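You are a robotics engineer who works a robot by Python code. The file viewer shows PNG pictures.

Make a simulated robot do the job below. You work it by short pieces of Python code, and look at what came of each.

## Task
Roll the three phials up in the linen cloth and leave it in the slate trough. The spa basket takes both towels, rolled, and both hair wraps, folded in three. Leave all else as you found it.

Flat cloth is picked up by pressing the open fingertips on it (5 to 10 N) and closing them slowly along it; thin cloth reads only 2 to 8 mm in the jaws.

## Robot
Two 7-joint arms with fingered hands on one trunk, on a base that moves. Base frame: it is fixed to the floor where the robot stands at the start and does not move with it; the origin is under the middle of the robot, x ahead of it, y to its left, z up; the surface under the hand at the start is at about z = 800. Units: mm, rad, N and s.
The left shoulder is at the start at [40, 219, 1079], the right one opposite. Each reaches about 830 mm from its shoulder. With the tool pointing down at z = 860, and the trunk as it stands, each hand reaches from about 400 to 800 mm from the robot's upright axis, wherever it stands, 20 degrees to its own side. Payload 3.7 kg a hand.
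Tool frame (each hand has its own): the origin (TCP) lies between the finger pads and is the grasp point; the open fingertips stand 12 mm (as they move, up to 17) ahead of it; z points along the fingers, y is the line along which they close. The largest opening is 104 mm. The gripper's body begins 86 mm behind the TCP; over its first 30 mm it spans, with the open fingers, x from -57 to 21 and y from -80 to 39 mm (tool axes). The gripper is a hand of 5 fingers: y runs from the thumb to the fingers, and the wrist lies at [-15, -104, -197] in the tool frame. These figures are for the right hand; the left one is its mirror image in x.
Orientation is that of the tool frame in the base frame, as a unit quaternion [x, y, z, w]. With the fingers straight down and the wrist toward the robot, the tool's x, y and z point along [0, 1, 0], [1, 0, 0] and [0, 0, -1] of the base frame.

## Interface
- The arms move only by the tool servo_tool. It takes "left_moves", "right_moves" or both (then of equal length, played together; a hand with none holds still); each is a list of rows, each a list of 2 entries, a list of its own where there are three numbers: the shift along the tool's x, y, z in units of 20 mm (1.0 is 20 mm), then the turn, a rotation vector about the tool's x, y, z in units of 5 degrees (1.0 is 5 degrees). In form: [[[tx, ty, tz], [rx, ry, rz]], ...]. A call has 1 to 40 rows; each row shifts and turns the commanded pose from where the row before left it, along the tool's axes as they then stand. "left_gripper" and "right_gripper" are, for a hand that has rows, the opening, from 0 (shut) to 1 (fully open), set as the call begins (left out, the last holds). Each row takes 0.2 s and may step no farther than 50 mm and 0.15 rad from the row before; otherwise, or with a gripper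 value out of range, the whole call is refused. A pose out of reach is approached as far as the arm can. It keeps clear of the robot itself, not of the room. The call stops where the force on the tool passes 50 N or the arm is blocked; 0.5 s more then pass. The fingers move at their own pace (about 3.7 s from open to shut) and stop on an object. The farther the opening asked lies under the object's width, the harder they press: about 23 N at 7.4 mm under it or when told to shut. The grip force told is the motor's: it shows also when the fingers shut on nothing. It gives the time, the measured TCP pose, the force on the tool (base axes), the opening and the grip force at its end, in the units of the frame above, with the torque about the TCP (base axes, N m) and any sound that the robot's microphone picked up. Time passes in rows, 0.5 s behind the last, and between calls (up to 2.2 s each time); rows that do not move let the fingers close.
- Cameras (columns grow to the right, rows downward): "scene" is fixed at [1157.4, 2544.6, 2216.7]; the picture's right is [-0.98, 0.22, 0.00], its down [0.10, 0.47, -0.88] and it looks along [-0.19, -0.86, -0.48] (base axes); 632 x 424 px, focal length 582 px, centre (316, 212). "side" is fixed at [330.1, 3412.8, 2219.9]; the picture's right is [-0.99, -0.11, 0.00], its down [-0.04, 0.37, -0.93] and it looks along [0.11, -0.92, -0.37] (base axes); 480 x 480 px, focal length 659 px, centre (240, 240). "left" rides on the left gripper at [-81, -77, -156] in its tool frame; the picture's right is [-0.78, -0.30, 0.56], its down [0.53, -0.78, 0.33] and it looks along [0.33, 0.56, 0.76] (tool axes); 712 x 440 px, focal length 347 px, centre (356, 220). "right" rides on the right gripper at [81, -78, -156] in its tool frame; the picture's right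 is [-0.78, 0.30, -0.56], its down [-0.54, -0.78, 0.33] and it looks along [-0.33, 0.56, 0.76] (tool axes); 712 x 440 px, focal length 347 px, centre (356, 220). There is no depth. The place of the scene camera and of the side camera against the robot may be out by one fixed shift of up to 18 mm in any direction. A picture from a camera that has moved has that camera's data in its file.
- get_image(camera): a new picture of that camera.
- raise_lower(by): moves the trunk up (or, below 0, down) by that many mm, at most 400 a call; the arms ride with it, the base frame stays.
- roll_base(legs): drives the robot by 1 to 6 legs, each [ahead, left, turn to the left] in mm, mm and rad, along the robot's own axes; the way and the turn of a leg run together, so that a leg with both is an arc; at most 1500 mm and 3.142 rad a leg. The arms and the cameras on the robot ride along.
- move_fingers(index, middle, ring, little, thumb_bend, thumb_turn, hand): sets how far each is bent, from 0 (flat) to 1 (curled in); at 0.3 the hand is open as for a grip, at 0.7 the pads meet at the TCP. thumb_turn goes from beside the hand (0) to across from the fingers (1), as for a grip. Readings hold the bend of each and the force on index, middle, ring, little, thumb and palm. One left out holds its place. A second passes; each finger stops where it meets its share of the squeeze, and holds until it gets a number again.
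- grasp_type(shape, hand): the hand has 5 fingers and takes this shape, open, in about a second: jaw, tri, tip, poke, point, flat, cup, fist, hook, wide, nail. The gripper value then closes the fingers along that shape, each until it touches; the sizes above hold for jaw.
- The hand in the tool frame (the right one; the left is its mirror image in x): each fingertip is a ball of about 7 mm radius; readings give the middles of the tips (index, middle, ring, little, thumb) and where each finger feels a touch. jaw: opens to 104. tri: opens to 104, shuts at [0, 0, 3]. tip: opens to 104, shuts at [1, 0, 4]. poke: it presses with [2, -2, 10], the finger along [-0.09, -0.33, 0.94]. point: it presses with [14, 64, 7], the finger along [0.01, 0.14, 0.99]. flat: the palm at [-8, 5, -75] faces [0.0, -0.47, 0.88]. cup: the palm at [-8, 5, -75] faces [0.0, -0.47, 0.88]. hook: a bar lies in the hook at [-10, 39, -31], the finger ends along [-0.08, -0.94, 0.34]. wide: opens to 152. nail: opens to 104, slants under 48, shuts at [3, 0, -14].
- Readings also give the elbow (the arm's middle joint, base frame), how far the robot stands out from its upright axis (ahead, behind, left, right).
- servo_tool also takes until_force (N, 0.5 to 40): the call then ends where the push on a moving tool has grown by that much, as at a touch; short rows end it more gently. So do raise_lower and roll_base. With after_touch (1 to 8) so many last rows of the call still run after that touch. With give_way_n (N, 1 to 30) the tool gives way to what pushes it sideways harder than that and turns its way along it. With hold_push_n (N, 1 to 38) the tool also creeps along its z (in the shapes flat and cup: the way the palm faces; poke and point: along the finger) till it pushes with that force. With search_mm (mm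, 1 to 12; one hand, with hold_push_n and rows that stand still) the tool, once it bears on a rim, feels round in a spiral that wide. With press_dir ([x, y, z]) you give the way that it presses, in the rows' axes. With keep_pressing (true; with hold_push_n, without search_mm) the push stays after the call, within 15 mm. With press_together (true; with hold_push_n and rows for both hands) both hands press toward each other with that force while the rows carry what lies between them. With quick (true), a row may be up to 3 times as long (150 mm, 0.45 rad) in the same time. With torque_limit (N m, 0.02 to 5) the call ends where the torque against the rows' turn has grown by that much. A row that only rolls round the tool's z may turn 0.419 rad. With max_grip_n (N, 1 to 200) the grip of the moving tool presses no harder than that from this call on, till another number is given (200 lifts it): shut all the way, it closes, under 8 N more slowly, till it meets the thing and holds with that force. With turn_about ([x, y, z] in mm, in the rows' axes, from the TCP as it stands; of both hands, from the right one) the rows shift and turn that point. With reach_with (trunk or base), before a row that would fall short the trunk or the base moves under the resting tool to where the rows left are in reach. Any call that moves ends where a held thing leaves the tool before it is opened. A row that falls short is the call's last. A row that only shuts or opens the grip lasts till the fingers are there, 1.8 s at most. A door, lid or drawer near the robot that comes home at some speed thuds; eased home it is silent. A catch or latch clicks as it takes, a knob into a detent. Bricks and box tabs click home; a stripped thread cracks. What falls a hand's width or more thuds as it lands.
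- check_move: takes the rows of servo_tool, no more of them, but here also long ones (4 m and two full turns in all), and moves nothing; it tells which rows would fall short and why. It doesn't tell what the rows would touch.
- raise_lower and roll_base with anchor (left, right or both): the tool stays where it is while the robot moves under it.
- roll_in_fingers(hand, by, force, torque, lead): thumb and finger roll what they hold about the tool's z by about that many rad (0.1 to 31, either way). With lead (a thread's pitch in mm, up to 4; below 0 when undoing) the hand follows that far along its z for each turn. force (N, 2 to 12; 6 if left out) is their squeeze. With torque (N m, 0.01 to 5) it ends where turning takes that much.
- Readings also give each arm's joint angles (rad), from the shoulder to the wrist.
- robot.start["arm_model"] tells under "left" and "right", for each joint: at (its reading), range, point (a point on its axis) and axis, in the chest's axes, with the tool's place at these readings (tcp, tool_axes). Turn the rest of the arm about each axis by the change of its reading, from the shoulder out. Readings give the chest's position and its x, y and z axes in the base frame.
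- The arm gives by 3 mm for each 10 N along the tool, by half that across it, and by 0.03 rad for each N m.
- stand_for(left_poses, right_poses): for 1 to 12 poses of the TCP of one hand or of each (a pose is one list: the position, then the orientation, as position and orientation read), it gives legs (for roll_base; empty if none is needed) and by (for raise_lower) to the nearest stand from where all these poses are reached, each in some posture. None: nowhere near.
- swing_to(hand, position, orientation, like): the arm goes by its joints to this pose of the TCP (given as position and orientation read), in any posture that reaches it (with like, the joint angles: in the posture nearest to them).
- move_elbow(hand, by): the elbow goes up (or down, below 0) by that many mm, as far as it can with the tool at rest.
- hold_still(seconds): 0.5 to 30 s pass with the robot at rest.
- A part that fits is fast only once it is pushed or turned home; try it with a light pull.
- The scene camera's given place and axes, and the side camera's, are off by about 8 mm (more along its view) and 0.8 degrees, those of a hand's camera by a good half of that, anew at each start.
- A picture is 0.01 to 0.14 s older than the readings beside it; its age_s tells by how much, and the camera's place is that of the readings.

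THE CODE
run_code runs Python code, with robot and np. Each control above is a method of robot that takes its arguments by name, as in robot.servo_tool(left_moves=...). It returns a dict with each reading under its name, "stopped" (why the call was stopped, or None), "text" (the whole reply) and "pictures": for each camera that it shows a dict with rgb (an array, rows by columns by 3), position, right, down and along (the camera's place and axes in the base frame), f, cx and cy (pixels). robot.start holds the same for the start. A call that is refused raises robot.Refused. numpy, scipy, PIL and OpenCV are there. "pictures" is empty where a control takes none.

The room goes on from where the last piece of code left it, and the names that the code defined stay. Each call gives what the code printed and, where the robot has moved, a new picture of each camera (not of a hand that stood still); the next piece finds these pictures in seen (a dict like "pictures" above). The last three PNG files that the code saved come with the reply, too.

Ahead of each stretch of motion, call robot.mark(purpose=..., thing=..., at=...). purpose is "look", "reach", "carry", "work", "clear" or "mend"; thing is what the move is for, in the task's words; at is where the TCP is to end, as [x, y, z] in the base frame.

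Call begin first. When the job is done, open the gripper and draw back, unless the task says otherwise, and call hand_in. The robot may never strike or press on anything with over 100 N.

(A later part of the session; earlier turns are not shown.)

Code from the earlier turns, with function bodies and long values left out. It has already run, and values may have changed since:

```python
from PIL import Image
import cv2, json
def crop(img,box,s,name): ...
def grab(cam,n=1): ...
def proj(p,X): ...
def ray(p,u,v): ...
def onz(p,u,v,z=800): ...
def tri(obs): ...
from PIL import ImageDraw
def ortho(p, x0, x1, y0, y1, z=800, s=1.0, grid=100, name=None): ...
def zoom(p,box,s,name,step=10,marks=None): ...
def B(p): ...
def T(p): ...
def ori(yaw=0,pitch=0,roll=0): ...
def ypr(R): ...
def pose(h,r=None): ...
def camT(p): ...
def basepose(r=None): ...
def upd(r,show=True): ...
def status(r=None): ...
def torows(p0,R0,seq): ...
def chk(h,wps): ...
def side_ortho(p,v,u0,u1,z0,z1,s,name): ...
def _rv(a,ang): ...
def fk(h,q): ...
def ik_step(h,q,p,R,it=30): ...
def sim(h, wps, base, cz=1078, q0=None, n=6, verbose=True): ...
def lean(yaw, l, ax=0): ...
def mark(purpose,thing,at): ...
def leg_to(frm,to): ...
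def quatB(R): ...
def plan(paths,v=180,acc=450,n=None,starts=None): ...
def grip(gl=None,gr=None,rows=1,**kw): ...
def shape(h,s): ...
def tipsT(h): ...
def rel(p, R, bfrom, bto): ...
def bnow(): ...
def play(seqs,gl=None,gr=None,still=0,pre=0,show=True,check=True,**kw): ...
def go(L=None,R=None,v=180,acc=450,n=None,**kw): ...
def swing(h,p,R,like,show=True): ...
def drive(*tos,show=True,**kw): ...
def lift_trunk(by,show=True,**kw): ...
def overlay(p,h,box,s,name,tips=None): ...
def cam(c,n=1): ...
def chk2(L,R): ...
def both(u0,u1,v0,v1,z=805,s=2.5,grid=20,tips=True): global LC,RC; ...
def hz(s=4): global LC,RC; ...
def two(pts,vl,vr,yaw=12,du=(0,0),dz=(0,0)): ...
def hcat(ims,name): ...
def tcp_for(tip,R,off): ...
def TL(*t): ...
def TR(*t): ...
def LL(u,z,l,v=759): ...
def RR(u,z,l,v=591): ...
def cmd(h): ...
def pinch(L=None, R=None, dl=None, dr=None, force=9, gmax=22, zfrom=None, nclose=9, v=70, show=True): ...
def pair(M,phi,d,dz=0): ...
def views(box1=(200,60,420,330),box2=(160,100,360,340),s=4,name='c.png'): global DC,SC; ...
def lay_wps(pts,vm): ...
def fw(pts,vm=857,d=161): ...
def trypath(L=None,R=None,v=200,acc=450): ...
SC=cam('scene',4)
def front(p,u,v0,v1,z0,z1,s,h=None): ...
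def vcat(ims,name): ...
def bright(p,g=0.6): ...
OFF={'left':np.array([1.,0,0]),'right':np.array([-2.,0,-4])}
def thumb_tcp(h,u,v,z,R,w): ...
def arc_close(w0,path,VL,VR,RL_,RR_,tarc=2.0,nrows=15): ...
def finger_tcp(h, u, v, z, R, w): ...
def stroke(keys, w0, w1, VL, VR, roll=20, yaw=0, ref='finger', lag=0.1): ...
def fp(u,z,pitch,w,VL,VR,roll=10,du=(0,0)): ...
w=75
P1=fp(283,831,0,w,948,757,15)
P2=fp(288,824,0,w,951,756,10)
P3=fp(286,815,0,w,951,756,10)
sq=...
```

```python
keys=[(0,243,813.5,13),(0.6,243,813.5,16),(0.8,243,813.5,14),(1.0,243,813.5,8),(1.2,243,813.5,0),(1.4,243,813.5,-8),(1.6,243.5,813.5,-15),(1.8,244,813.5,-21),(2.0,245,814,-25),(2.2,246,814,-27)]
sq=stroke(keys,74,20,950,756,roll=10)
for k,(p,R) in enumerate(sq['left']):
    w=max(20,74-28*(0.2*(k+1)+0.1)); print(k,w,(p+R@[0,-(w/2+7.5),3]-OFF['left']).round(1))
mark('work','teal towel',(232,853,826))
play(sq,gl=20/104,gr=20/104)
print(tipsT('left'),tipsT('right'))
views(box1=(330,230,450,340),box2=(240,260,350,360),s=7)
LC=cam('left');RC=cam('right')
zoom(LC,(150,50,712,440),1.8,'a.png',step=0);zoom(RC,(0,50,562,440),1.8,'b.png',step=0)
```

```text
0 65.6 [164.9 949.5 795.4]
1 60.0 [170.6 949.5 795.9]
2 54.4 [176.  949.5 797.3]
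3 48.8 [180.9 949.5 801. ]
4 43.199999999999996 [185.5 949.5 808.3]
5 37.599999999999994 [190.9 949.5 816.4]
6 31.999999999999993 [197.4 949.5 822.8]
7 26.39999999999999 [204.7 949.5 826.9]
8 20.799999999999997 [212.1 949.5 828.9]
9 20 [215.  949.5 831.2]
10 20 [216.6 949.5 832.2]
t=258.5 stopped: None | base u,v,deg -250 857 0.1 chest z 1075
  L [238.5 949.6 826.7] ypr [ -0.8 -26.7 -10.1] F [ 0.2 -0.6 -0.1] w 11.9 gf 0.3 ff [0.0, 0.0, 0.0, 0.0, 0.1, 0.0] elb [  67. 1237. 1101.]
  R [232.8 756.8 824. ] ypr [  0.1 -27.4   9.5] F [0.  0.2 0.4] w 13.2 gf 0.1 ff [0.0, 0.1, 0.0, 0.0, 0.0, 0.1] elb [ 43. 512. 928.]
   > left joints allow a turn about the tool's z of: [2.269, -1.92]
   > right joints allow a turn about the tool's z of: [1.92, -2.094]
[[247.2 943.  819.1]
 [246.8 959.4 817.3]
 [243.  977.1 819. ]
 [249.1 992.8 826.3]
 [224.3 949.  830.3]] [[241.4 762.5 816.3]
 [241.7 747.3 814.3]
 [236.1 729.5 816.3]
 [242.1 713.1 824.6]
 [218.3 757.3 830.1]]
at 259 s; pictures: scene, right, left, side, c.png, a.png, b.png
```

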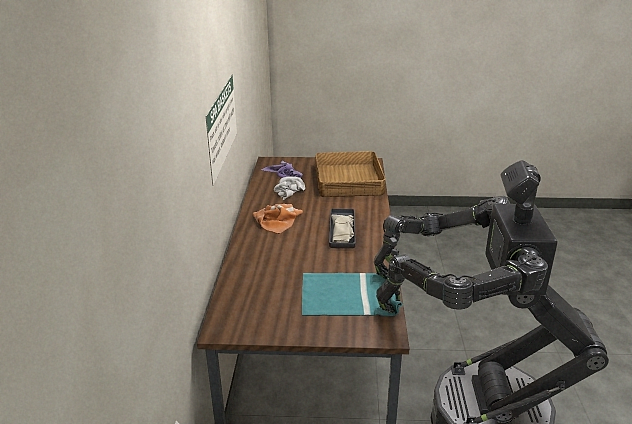

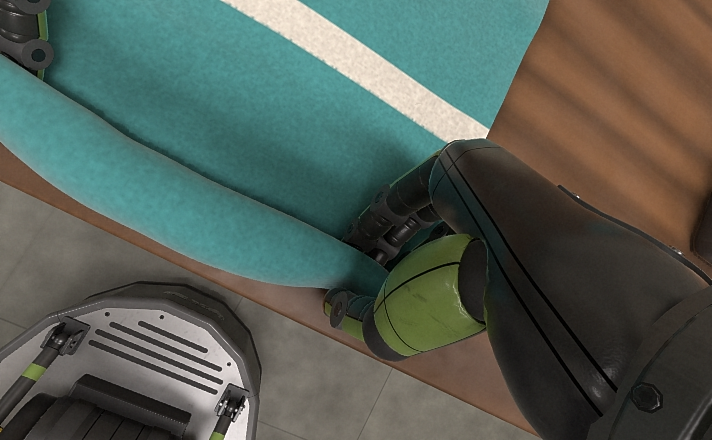

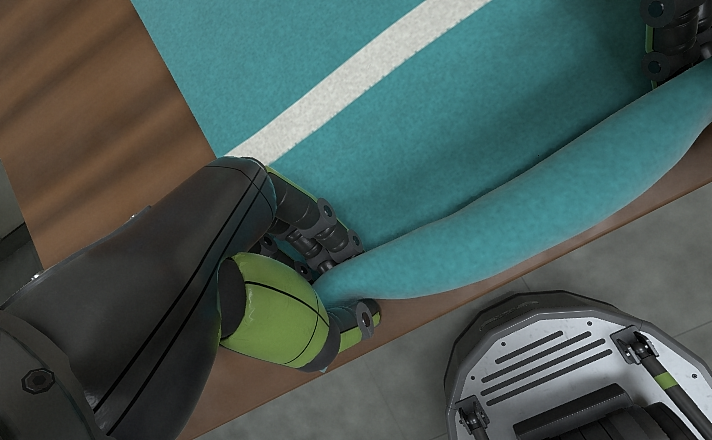

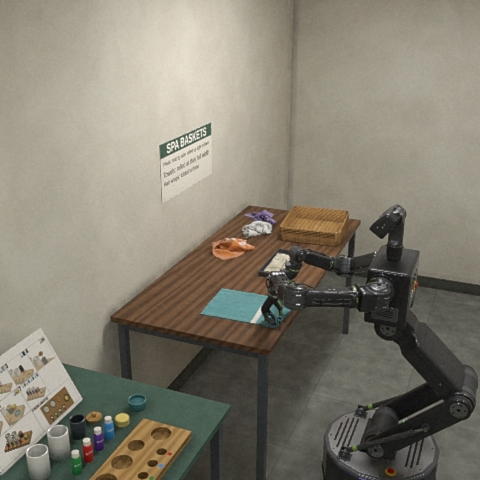

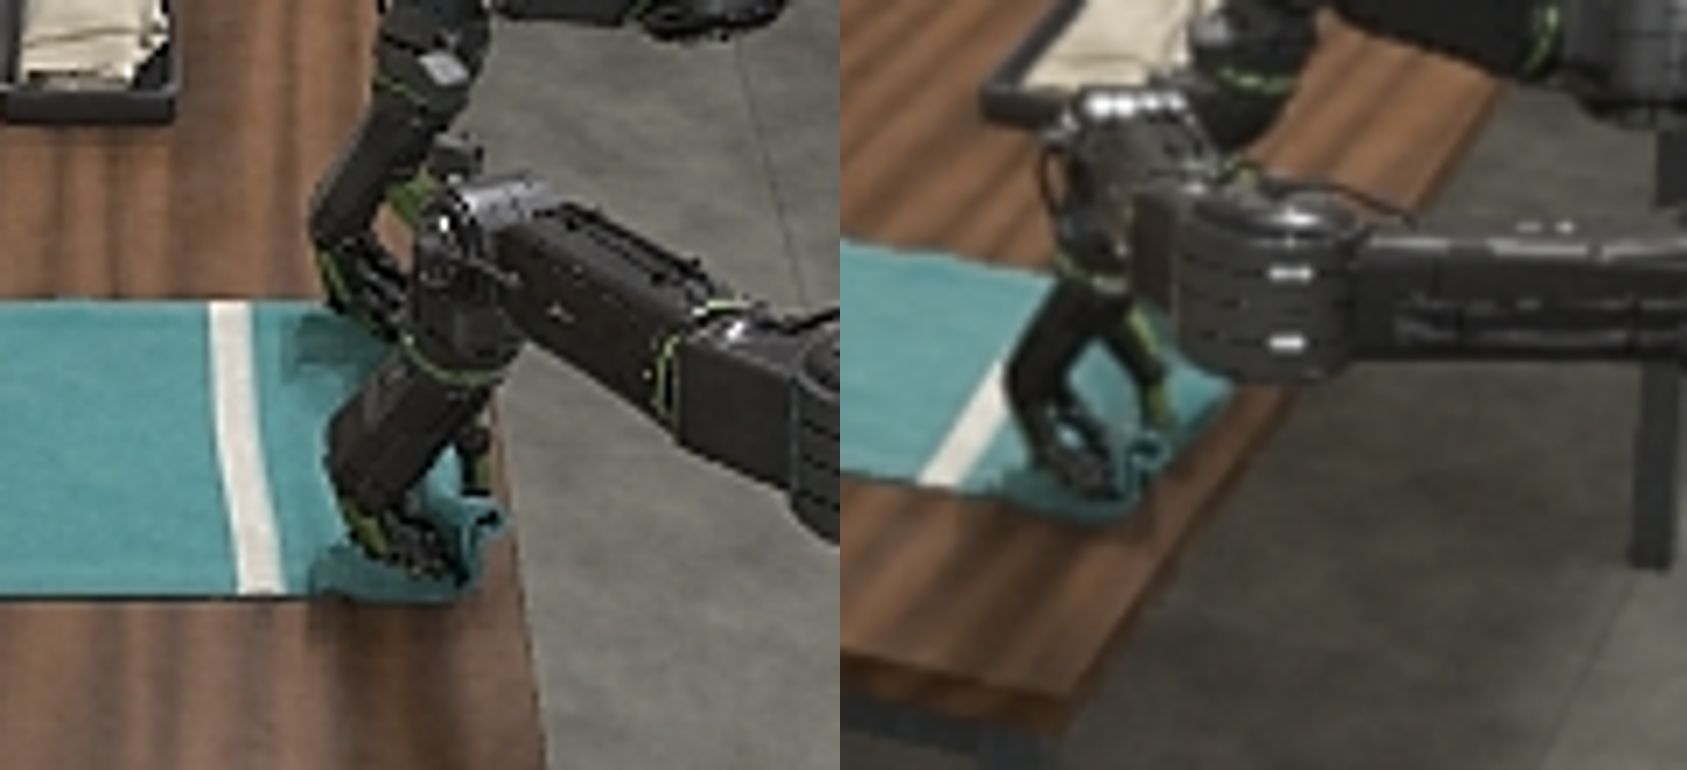

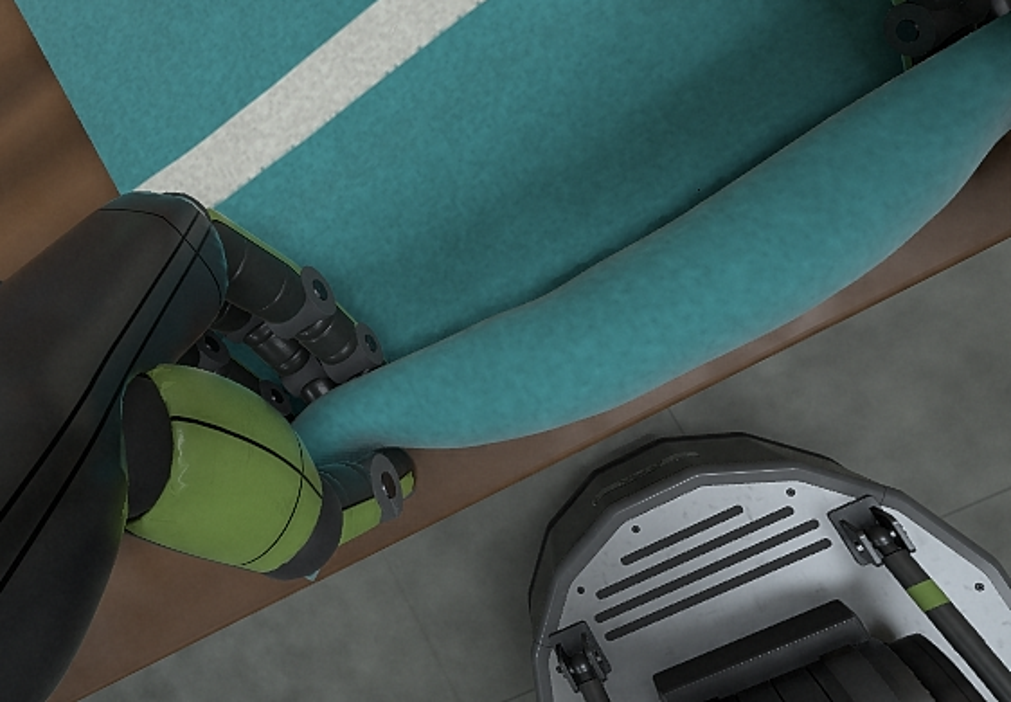

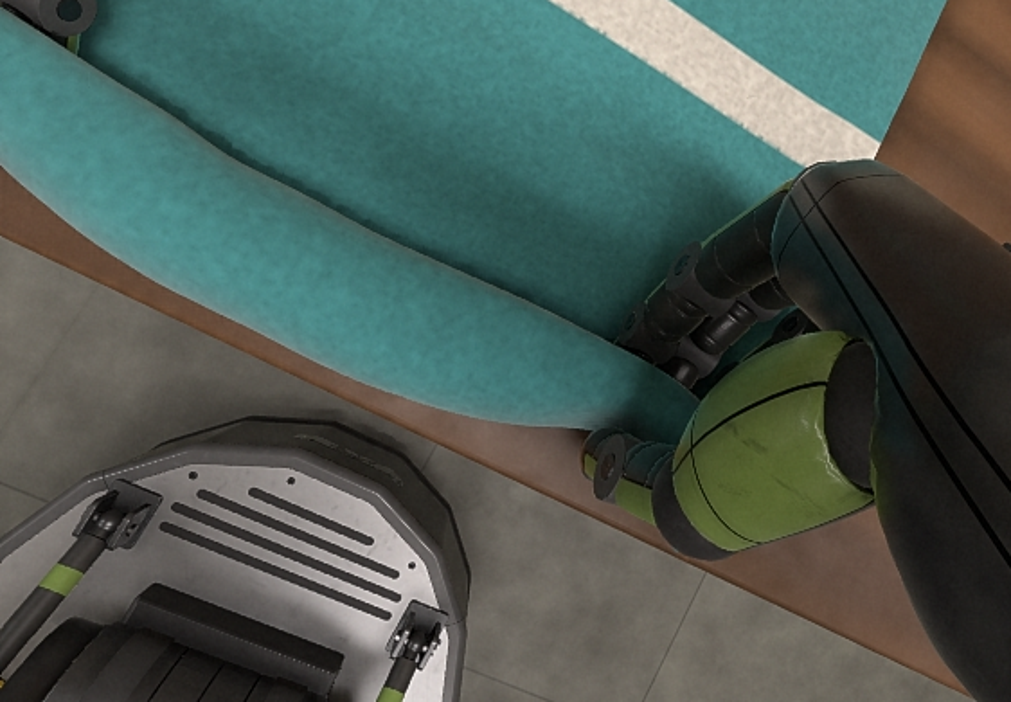

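```python
SC=cam('scene',8);DC=cam('side',8)
a=front
def endview(p,v,u0,u1,z0,z1,s):
    W=int((u1-u0)*s);H=int((z1-z0)*s)
    uu=u1-(np.arange(W)+.5)/s; zz=z1-(np.arange(H)+.5)/s
    X=np.stack(np.broadcast_arrays(uu[None,:],v,zz[:,None]),-1).astype(float)
    uv=proj(p,X).astype(np.float32)
    g=(255*(p['rgb']/255.)**0.7).astype(np.uint8)
    im=Image.fromarray(cv2.remap(g,uv[...,0]-.5,uv[...,1]-.5,cv2.INTER_LANCZOS4)); d=ImageDraw.Draw(im,'RGBA')
    for u in np.arange(np.ceil(u0/20)*20,u1,20): d.line([((u1-u)*s,0),((u1-u)*s,H)],fill=(255,255,0,50)); d.text(((u1-u)*s+2,2),str(int(u)),fill=(255,255,0,255))
    for z in np.arange(np.ceil(z0/20)*20,z1,20): d.line([(0,(z1-z)*s),(W,(z1-z)*s)],fill=(255,255,0,50)); d.text((2,(z1-z)*s+2),str(int(z)),fill=(255,255,0,255))
    return im
hcat([endview(SC,988,170,310,780,900,6),endview(DC,988,170,310,780,900,6)],'c.png')
both(160,340,680,1020,835,3.0)
```

```text
at 259 s; pictures: c.png, a.png, b.png
```

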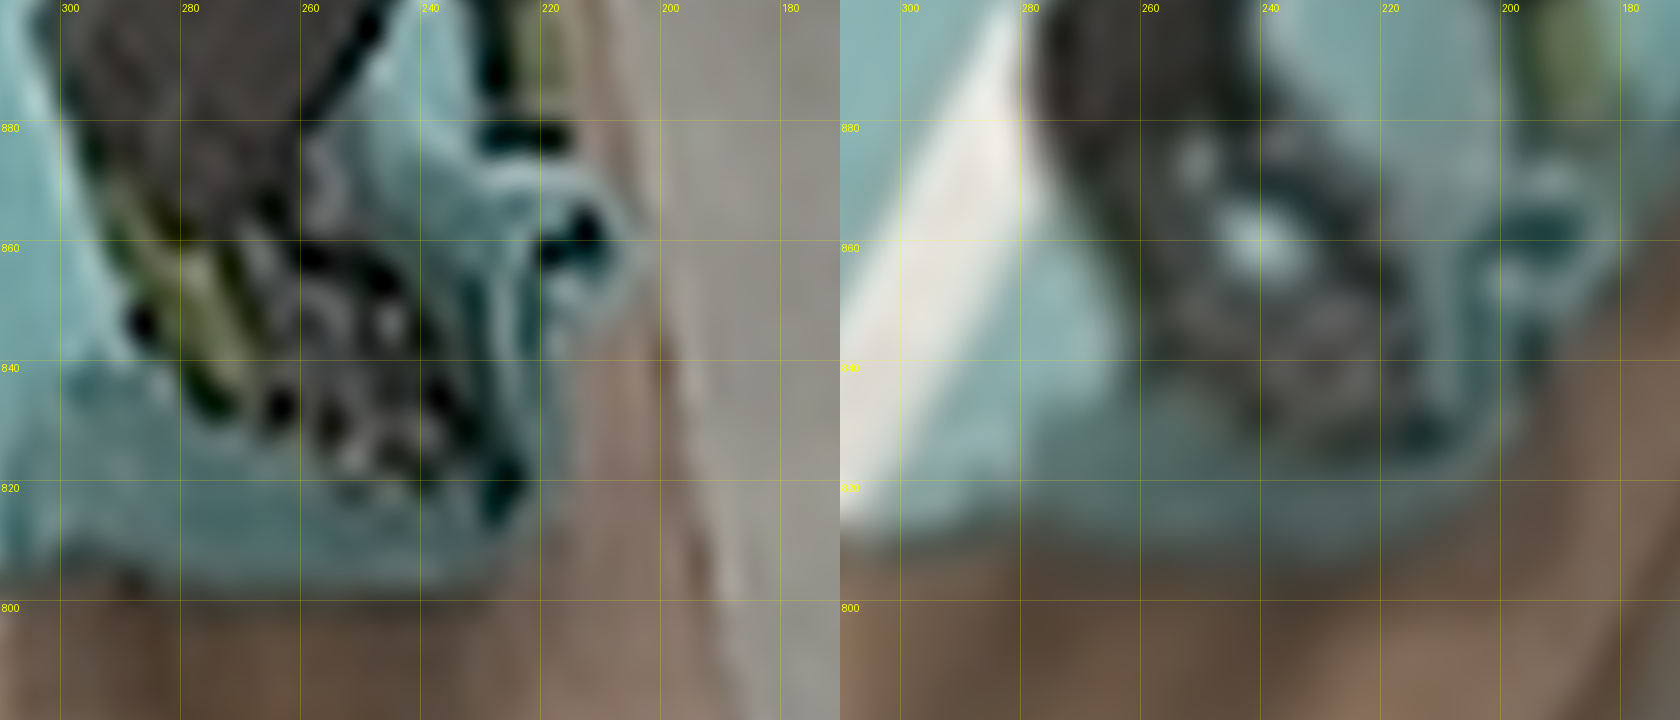

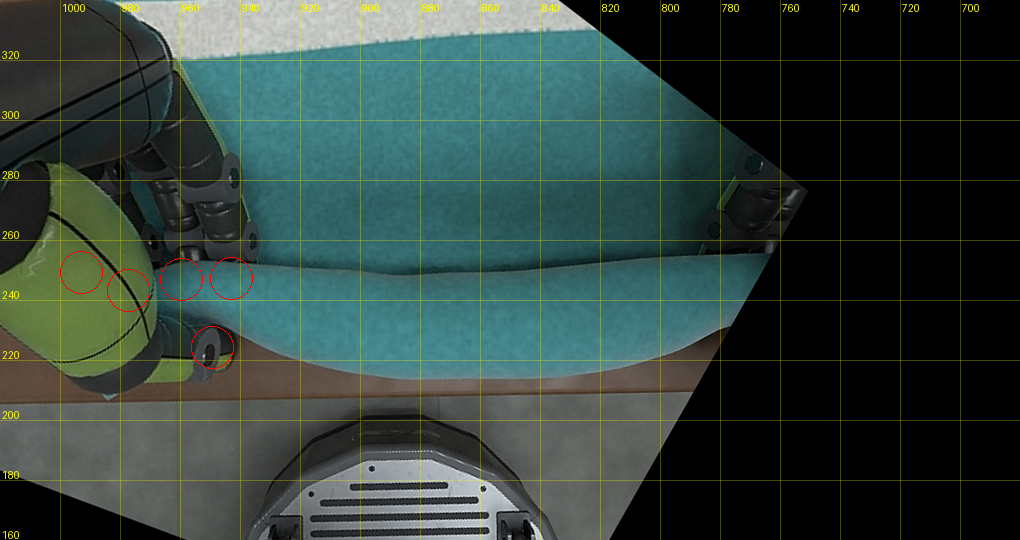

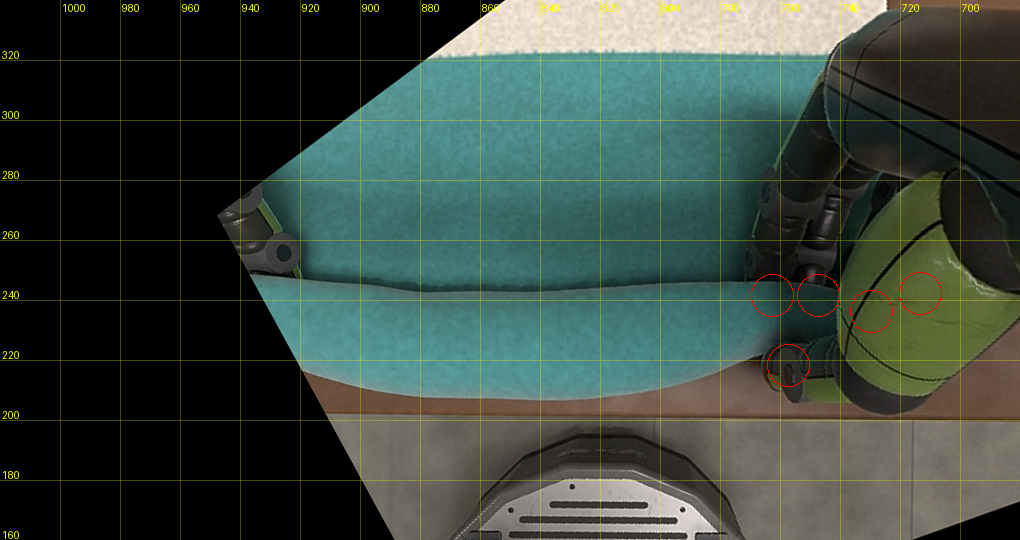

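```python
keys=[(0,219,830.5,-27),(0.2,222,830.5,-23),(0.4,227,830.5,-18),(0.6,232,831,-13),(1.0,243,832,-6),(1.6,257,834,-1),(2.2,266,836,2),(2.4,267,838,2)]
sq=stroke(keys,13,78,950,756,roll=10,ref='thumb')
for k,(p,R) in enumerate(sq['left']):
    w=min(78,13+28*(0.2*(k+1)+0.1)); print(k,w,(p+R@[11,(w/2+7),4]-OFF['left']).round(1))
mark('work','teal towel',(315,853,843))
play(sq,gl=78/104,gr=78/104)
print(tipsT('left'),tipsT('right'))
SC=cam('scene',8);DC=cam('side',8)
hcat([endview(SC,988,190,350,780,900,5),endview(DC,988,190,350,780,900,5)],'c.png')
both(180,380,680,1020,820,3.0)
```

```text
0 21.400000000000002 [253.9 960.1 813.8]
1 27.0 [265.6 960.1 814.9]
2 32.6 [277.2 960.1 817.6]
3 38.2 [289.1 960.1 820.4]
4 43.800000000000004 [300.7 960.1 823. ]
5 49.400000000000006 [311.6 960.1 825.3]
6 55.00000000000001 [322.2 960.1 827.6]
7 60.60000000000001 [332.  960.1 829.8]
8 66.2 [341.4 960.1 832.1]
9 71.80000000000001 [350.2 960.1 834.5]
10 77.4 [357.9 960.1 836.3]
11 78 [359.5 960.1 838.3]
t=261.3 stopped: None | base u,v,deg -250 857 0.1 chest z 1074
  L [317.9 949.2 842.7] ypr [ -0.8   2.3 -10.1] F [-0.  -0.3 -0.2] w 77.2 gf 0.0 ff [0.0, 0.0, 0.1, 0.0, 0.1, 0.1] elb [  60. 1247. 1098.]
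  R [312.6 755.5 838.2] ypr [0.  1.5 9.4] F [0.1 0.1 0.6] w 79.9 gf 0.1 ff [0.0, 0.1, 0.1, 0.0, 0.0, 0.0] elb [ 31. 496. 920.]
   > left joints allow a turn about the tool's z of: [0.524, -2.443]
   > right joints allow a turn about the tool's z of: [2.443, -2.443]
[[363.1 942.1 841.5]
 [363.8 959.  839. ]
 [365.6 974.7 839.9]
 [364.5 992.  851.1]
 [271.2 948.8 837. ]] [[357.8 761.4 836.8]
 [358.9 745.2 833.6]
 [358.9 728.1 834.6]
 [359.3 711.9 847.1]
 [265.5 755.3 834.1]]
at 261 s; pictures: scene, right, left, side, c.png, a.png, b.png
```

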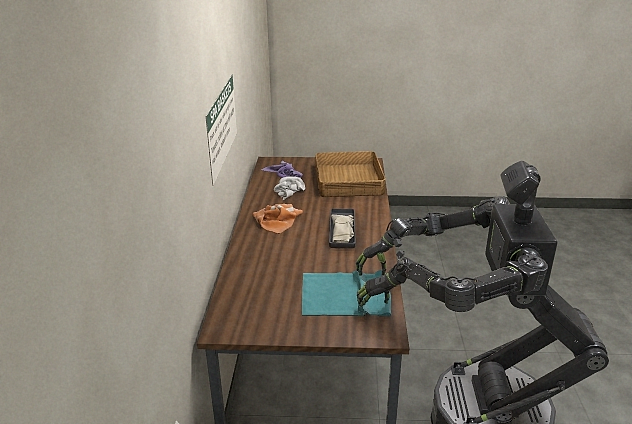

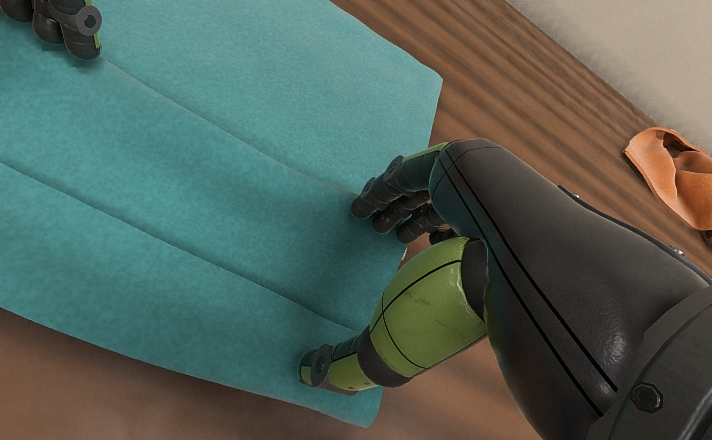

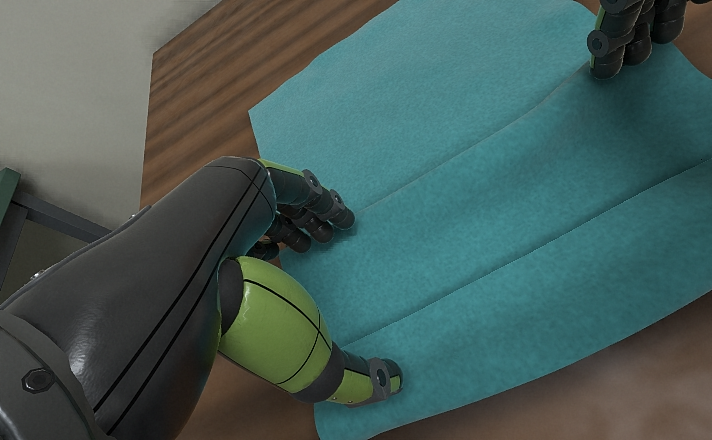

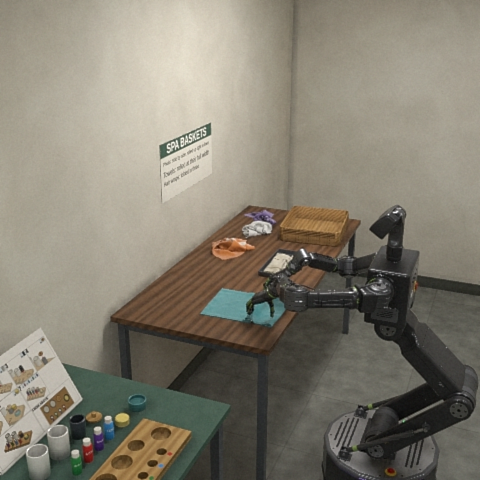

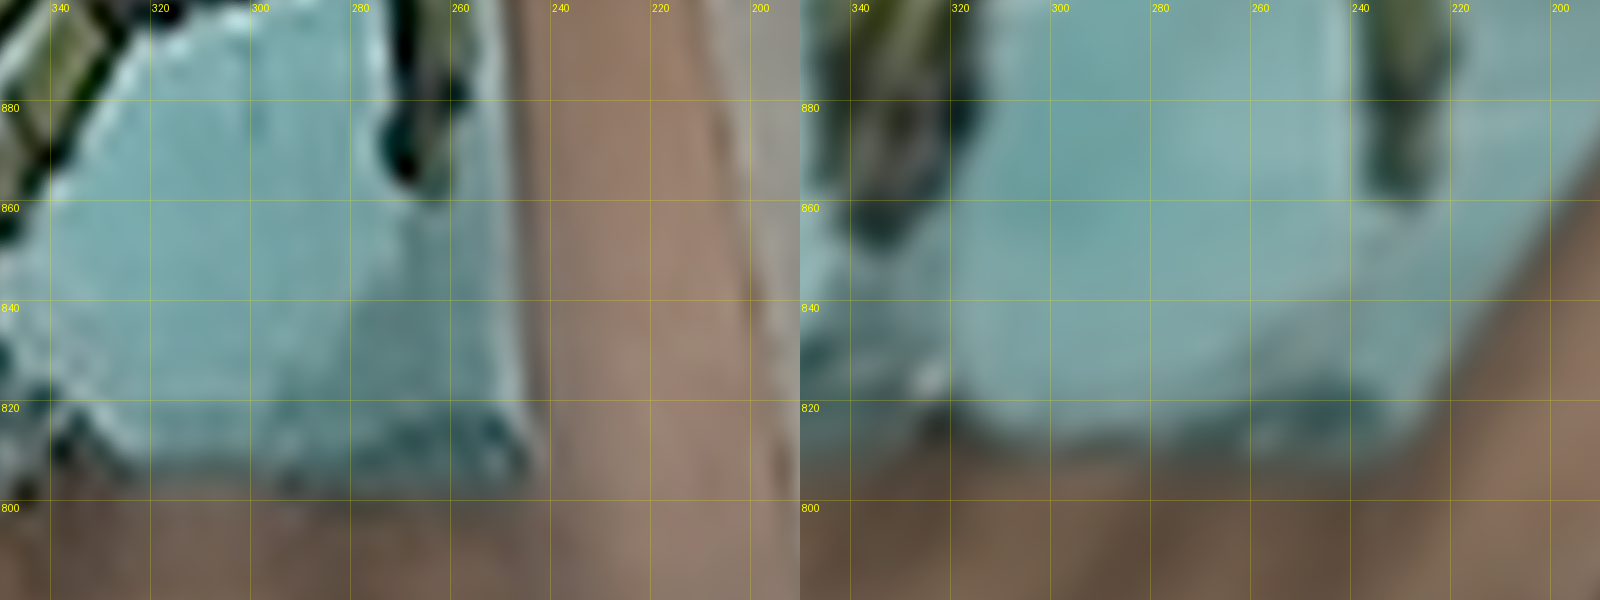

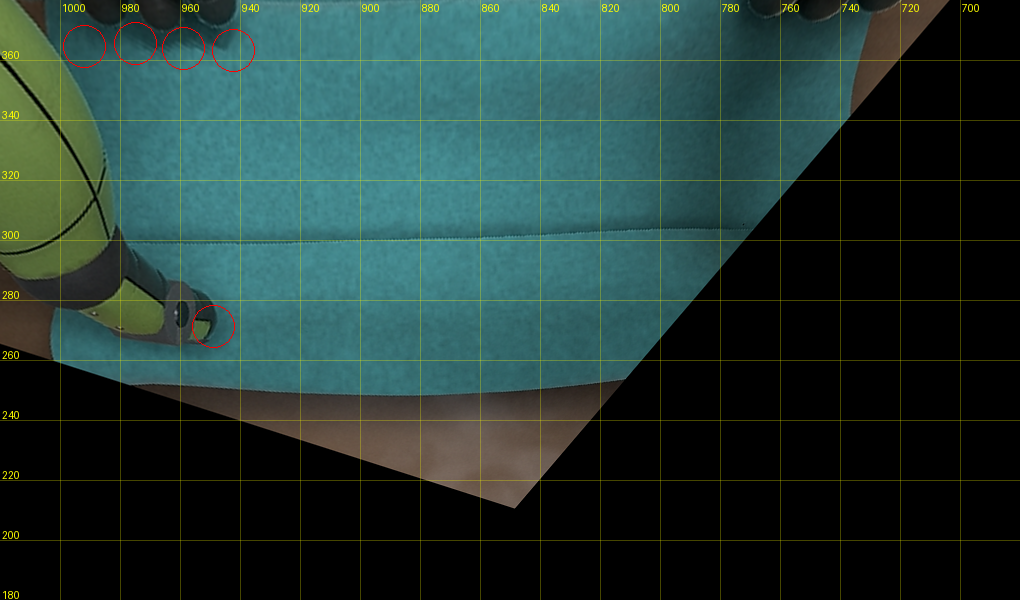

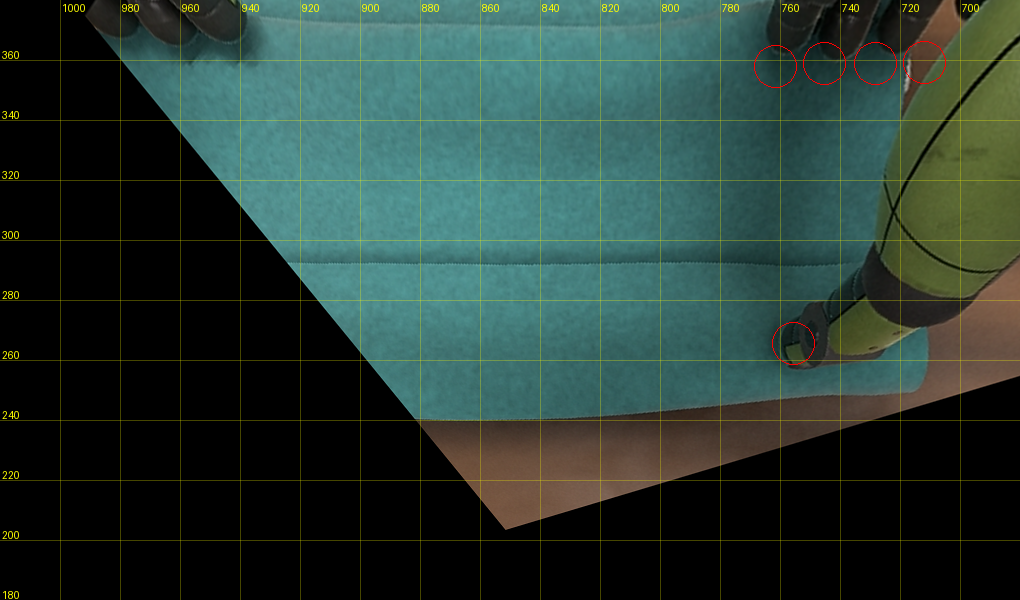

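```python
w=78
P1=fp(330,838,0,w,950,756,10);P2=fp(310,830,0,w,950,756,10);P3=fp(306,814,0,w,950,756,10)
mark('mend','teal towel',(192,853,808))
go(L=[P1[0],P2[0],P3[0]],R=[P1[1],P2[1],P3[1]],v=110)
sq=stroke([(0,306,812,0),(0.4,305,811.5,0),(1.0,290,811.5,0),(1.6,266,811.5,1),(2.2,244,811.5,10),(2.8,233,811.5,16)],w,w,950,756,roll=10)
play(sq,hold_push_n=4)
print(tipsT('left'),tipsT('right'))
both(140,400,680,1020,810,3.0)
views(box1=(330,230,450,340),box2=(240,260,350,360),s=7)
```

```text
t=262.8 stopped: None | base u,v,deg -250 857 0.1 chest z 1073
  L [265.6 951.  820.4] ypr [ -0.3   0.5 -10.2] F [ 0.3 -0.4  0.3] w 77.2 gf 0.0 ff [0.0, 0.0, 0.0, 0.0, 0.0, 0.1] elb [  51. 1263. 1090.]
  R [258.7 755.7 817.6] ypr [-0.1 -0.3  9.5] F [ 0.3 -0.   1.1] w 79.9 gf 0.0 ff [0.0, 0.0, 0.0, 0.0, 0.0, 0.0] elb [  8. 478. 905.]
   > left joints allow a turn about the tool's z of: [0.698, -2.094]
   > right joints allow a turn about the tool's z of: [2.094, -3.665]
t=266.1 stopped: None | base u,v,deg -250 857 0.1 chest z 1073
  L [192.5 950.7 803.1] ypr [-0.4 16.5 -9.8] F [ 1.  -0.5  3.1] w 77.5 gf 0.1 ff [0.0, 0.0, 0.0, 0.0, 0.0, 0.0] elb [  33. 1282. 1041.]
  R [186.1 755.6 803.1] ypr [ 0.1 16.   9.4] F [ 0.9 -0.1  2.6] w 79.9 gf 0.0 ff [0.0, 0.1, 0.0, 0.0, 0.0, 0.1] elb [-57. 442. 873.]
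   > left joints allow a turn about the tool's z of: [6.109, -1.396]
   > right joints allow a turn about the tool's z of: [0.698, -4.712]
[[236.6 943.9 813. ]
 [237.8 960.8 810.8]
 [239.5 978.5 811.3]
 [235.3 993.8 822.7]
 [148.6 950.  786.2]] [[230.2 761.6 813.1]
 [232.4 747.  810.5]
 [231.9 728.2 811.2]
 [229.2 712.  823.4]
 [141.5 755.3 787.3]]
at 266 s; pictures: scene, right, left, side, a.png, b.png, c.png
```

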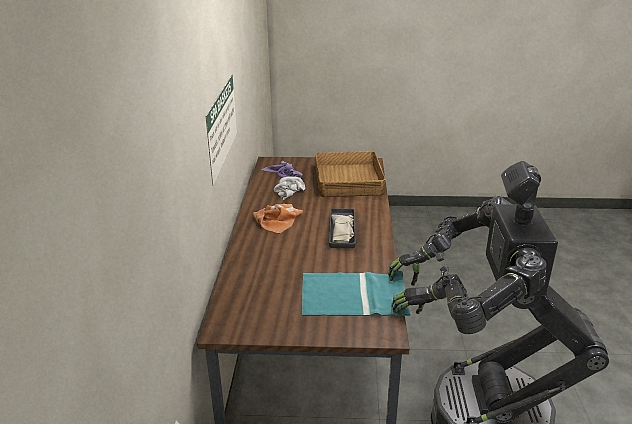

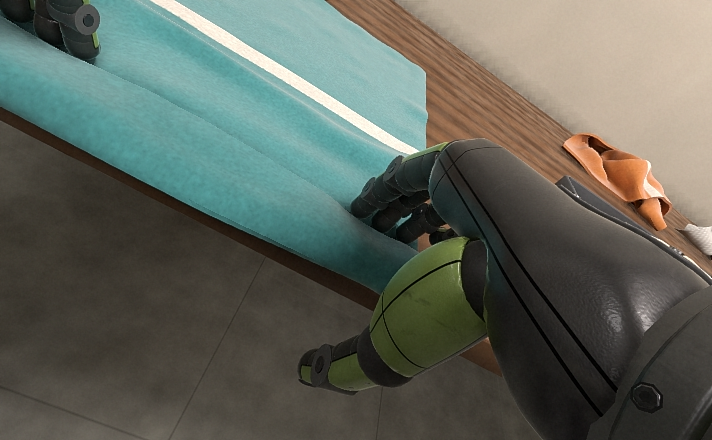

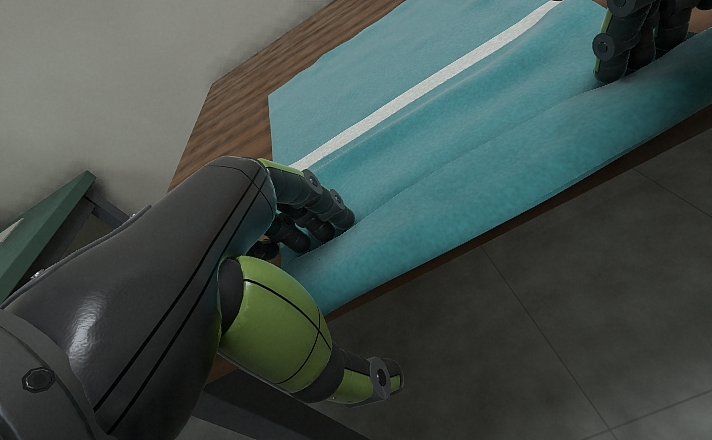

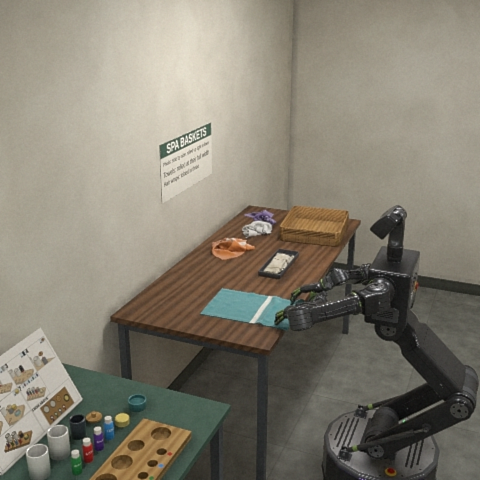

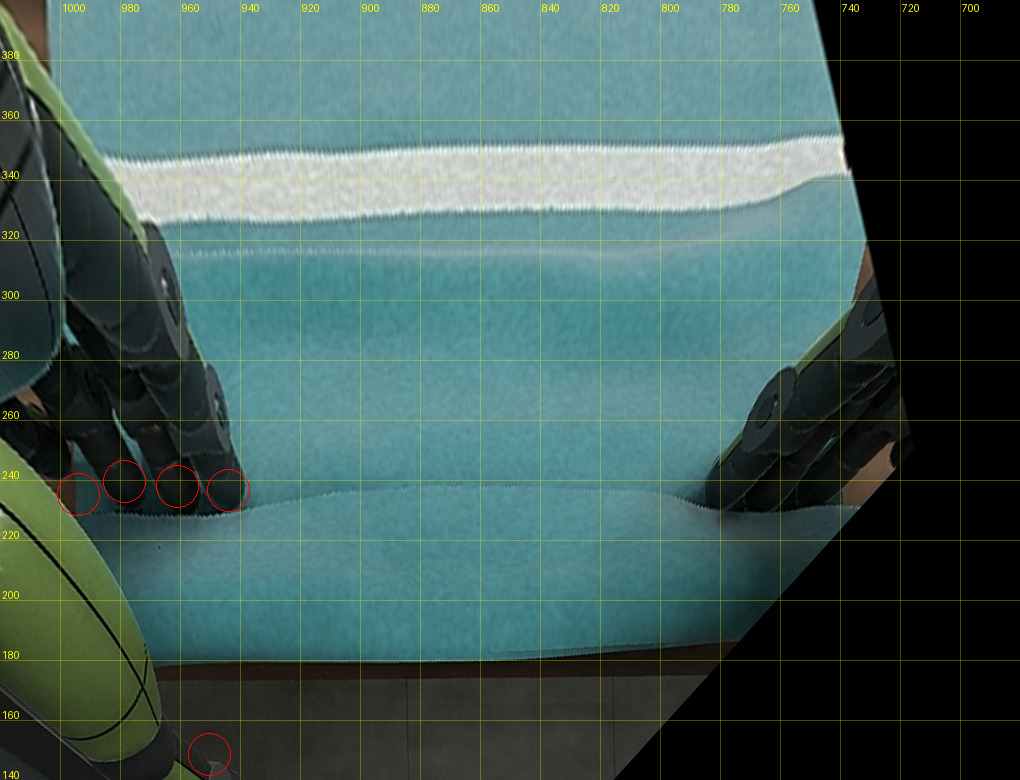

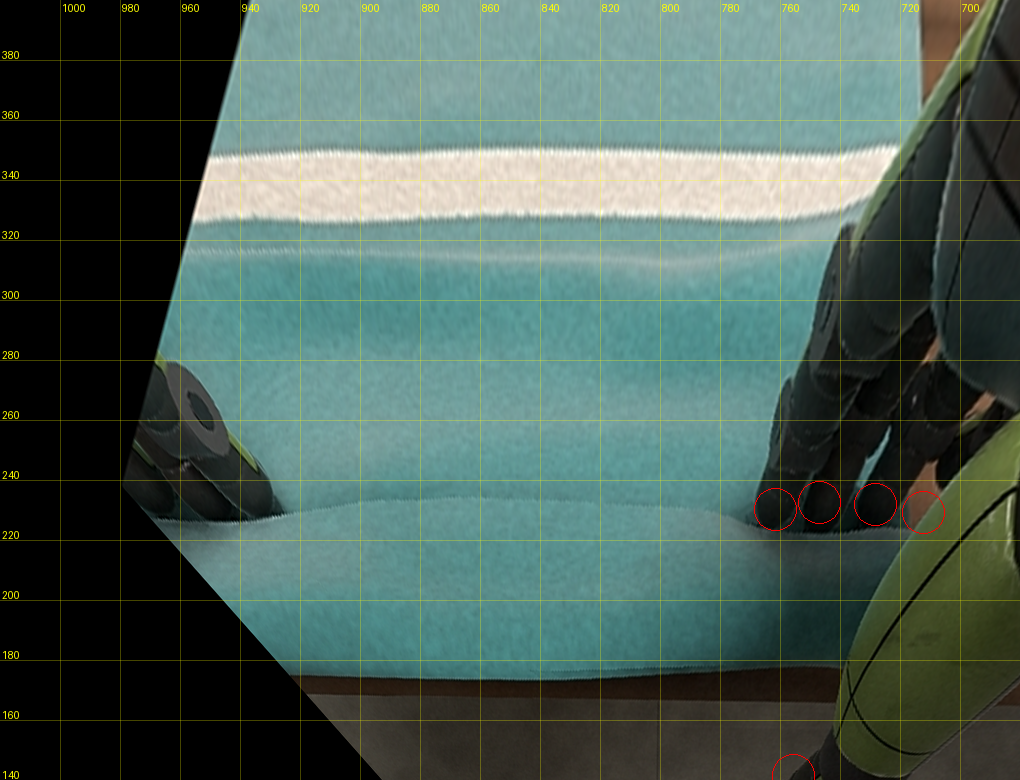

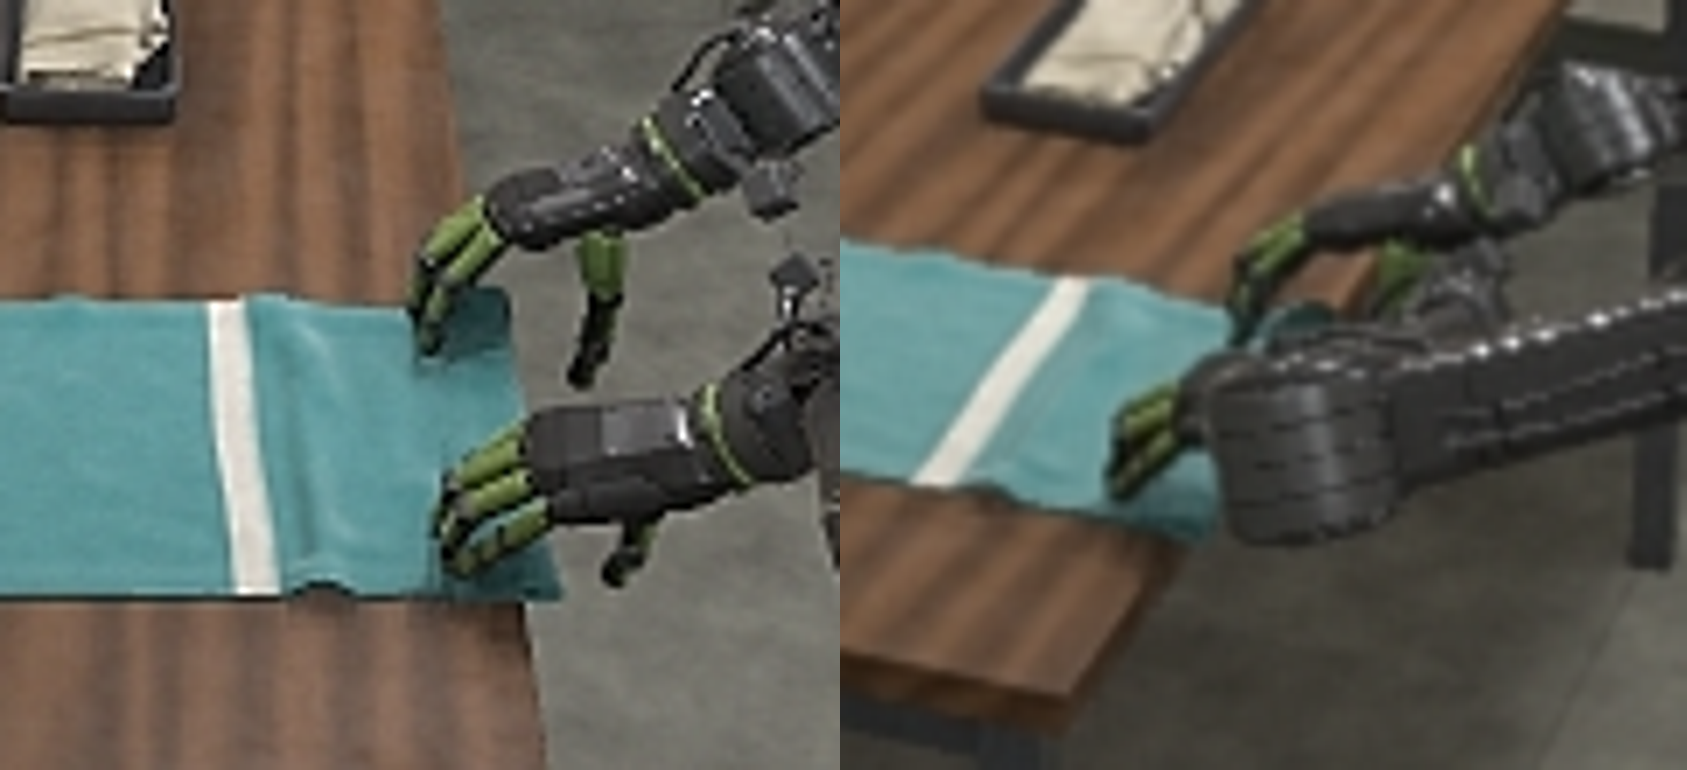

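```python
keys=[(0,143,787,16),(0.4,163,789,31),(0.8,175,789,46),(1.2,181,790,59),(1.6,183,793,66),(2.0,184,800,67),(2.4,187,807,65),(2.8,190,812,62)]
sq=stroke(keys,79,0,950,756,roll=10,ref='thumb')
mark('reach','teal teal towel'.replace('teal teal','teal'),(192,853,817))
play(sq,gl=0,gr=0,still=2,max_grip_n=20)
print(tipsT('left'),tipsT('right'))
SC=cam('scene',8);DC=cam('side',8)
hcat([endview(SC,988,140,300,760,880,5),endview(DC,988,140,300,760,880,5)],'c.png')
LC=cam('left');RC=cam('right')
zoom(LC,(150,50,712,440),1.8,'a.png',step=0);zoom(RC,(0,50,562,440),1.8,'b.png',step=0)
```

```text
t=270.0 stopped: None | base u,v,deg -250 857 0.1 chest z 1074
  L [195.5 949.6 819.8] ypr [ -0.1  62.6 -10.2] F [-0.  -0.2  0.2] w 0.0 gf 20.5 ff [0.1, 0.1, 0.1, 0.0, 0.0, 0.0] elb [   1. 1269.  930.]
  R [189.2 756.4 817.2] ypr [ 0.7 61.8  9.3] F [ 0.  -0.1  0.8] w 0.0 gf 20.2 ff [0.0, 0.0, 0.0, 0.0, 0.1, 0.0] elb [-144.  438.  837.]
   > left joints allow a turn about the tool's z of: [5.061, -2.443]
   > right joints allow a turn about the tool's z of: [1.92, -5.061]
[[200.4 938.8 822.3]
 [202.9 959.6 820.7]
 [201.2 976.9 817.7]
 [192.4 993.5 824. ]
 [193.3 947.  810. ]] [[193.6 765.5 818.4]
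 [196.3 745.  818.3]
 [194.7 728.3 814.8]
 [186.3 712.3 821.1]
 [187.7 755.7 806. ]]
at 270 s; pictures: scene, right, left, side, c.png, a.png, b.png
```

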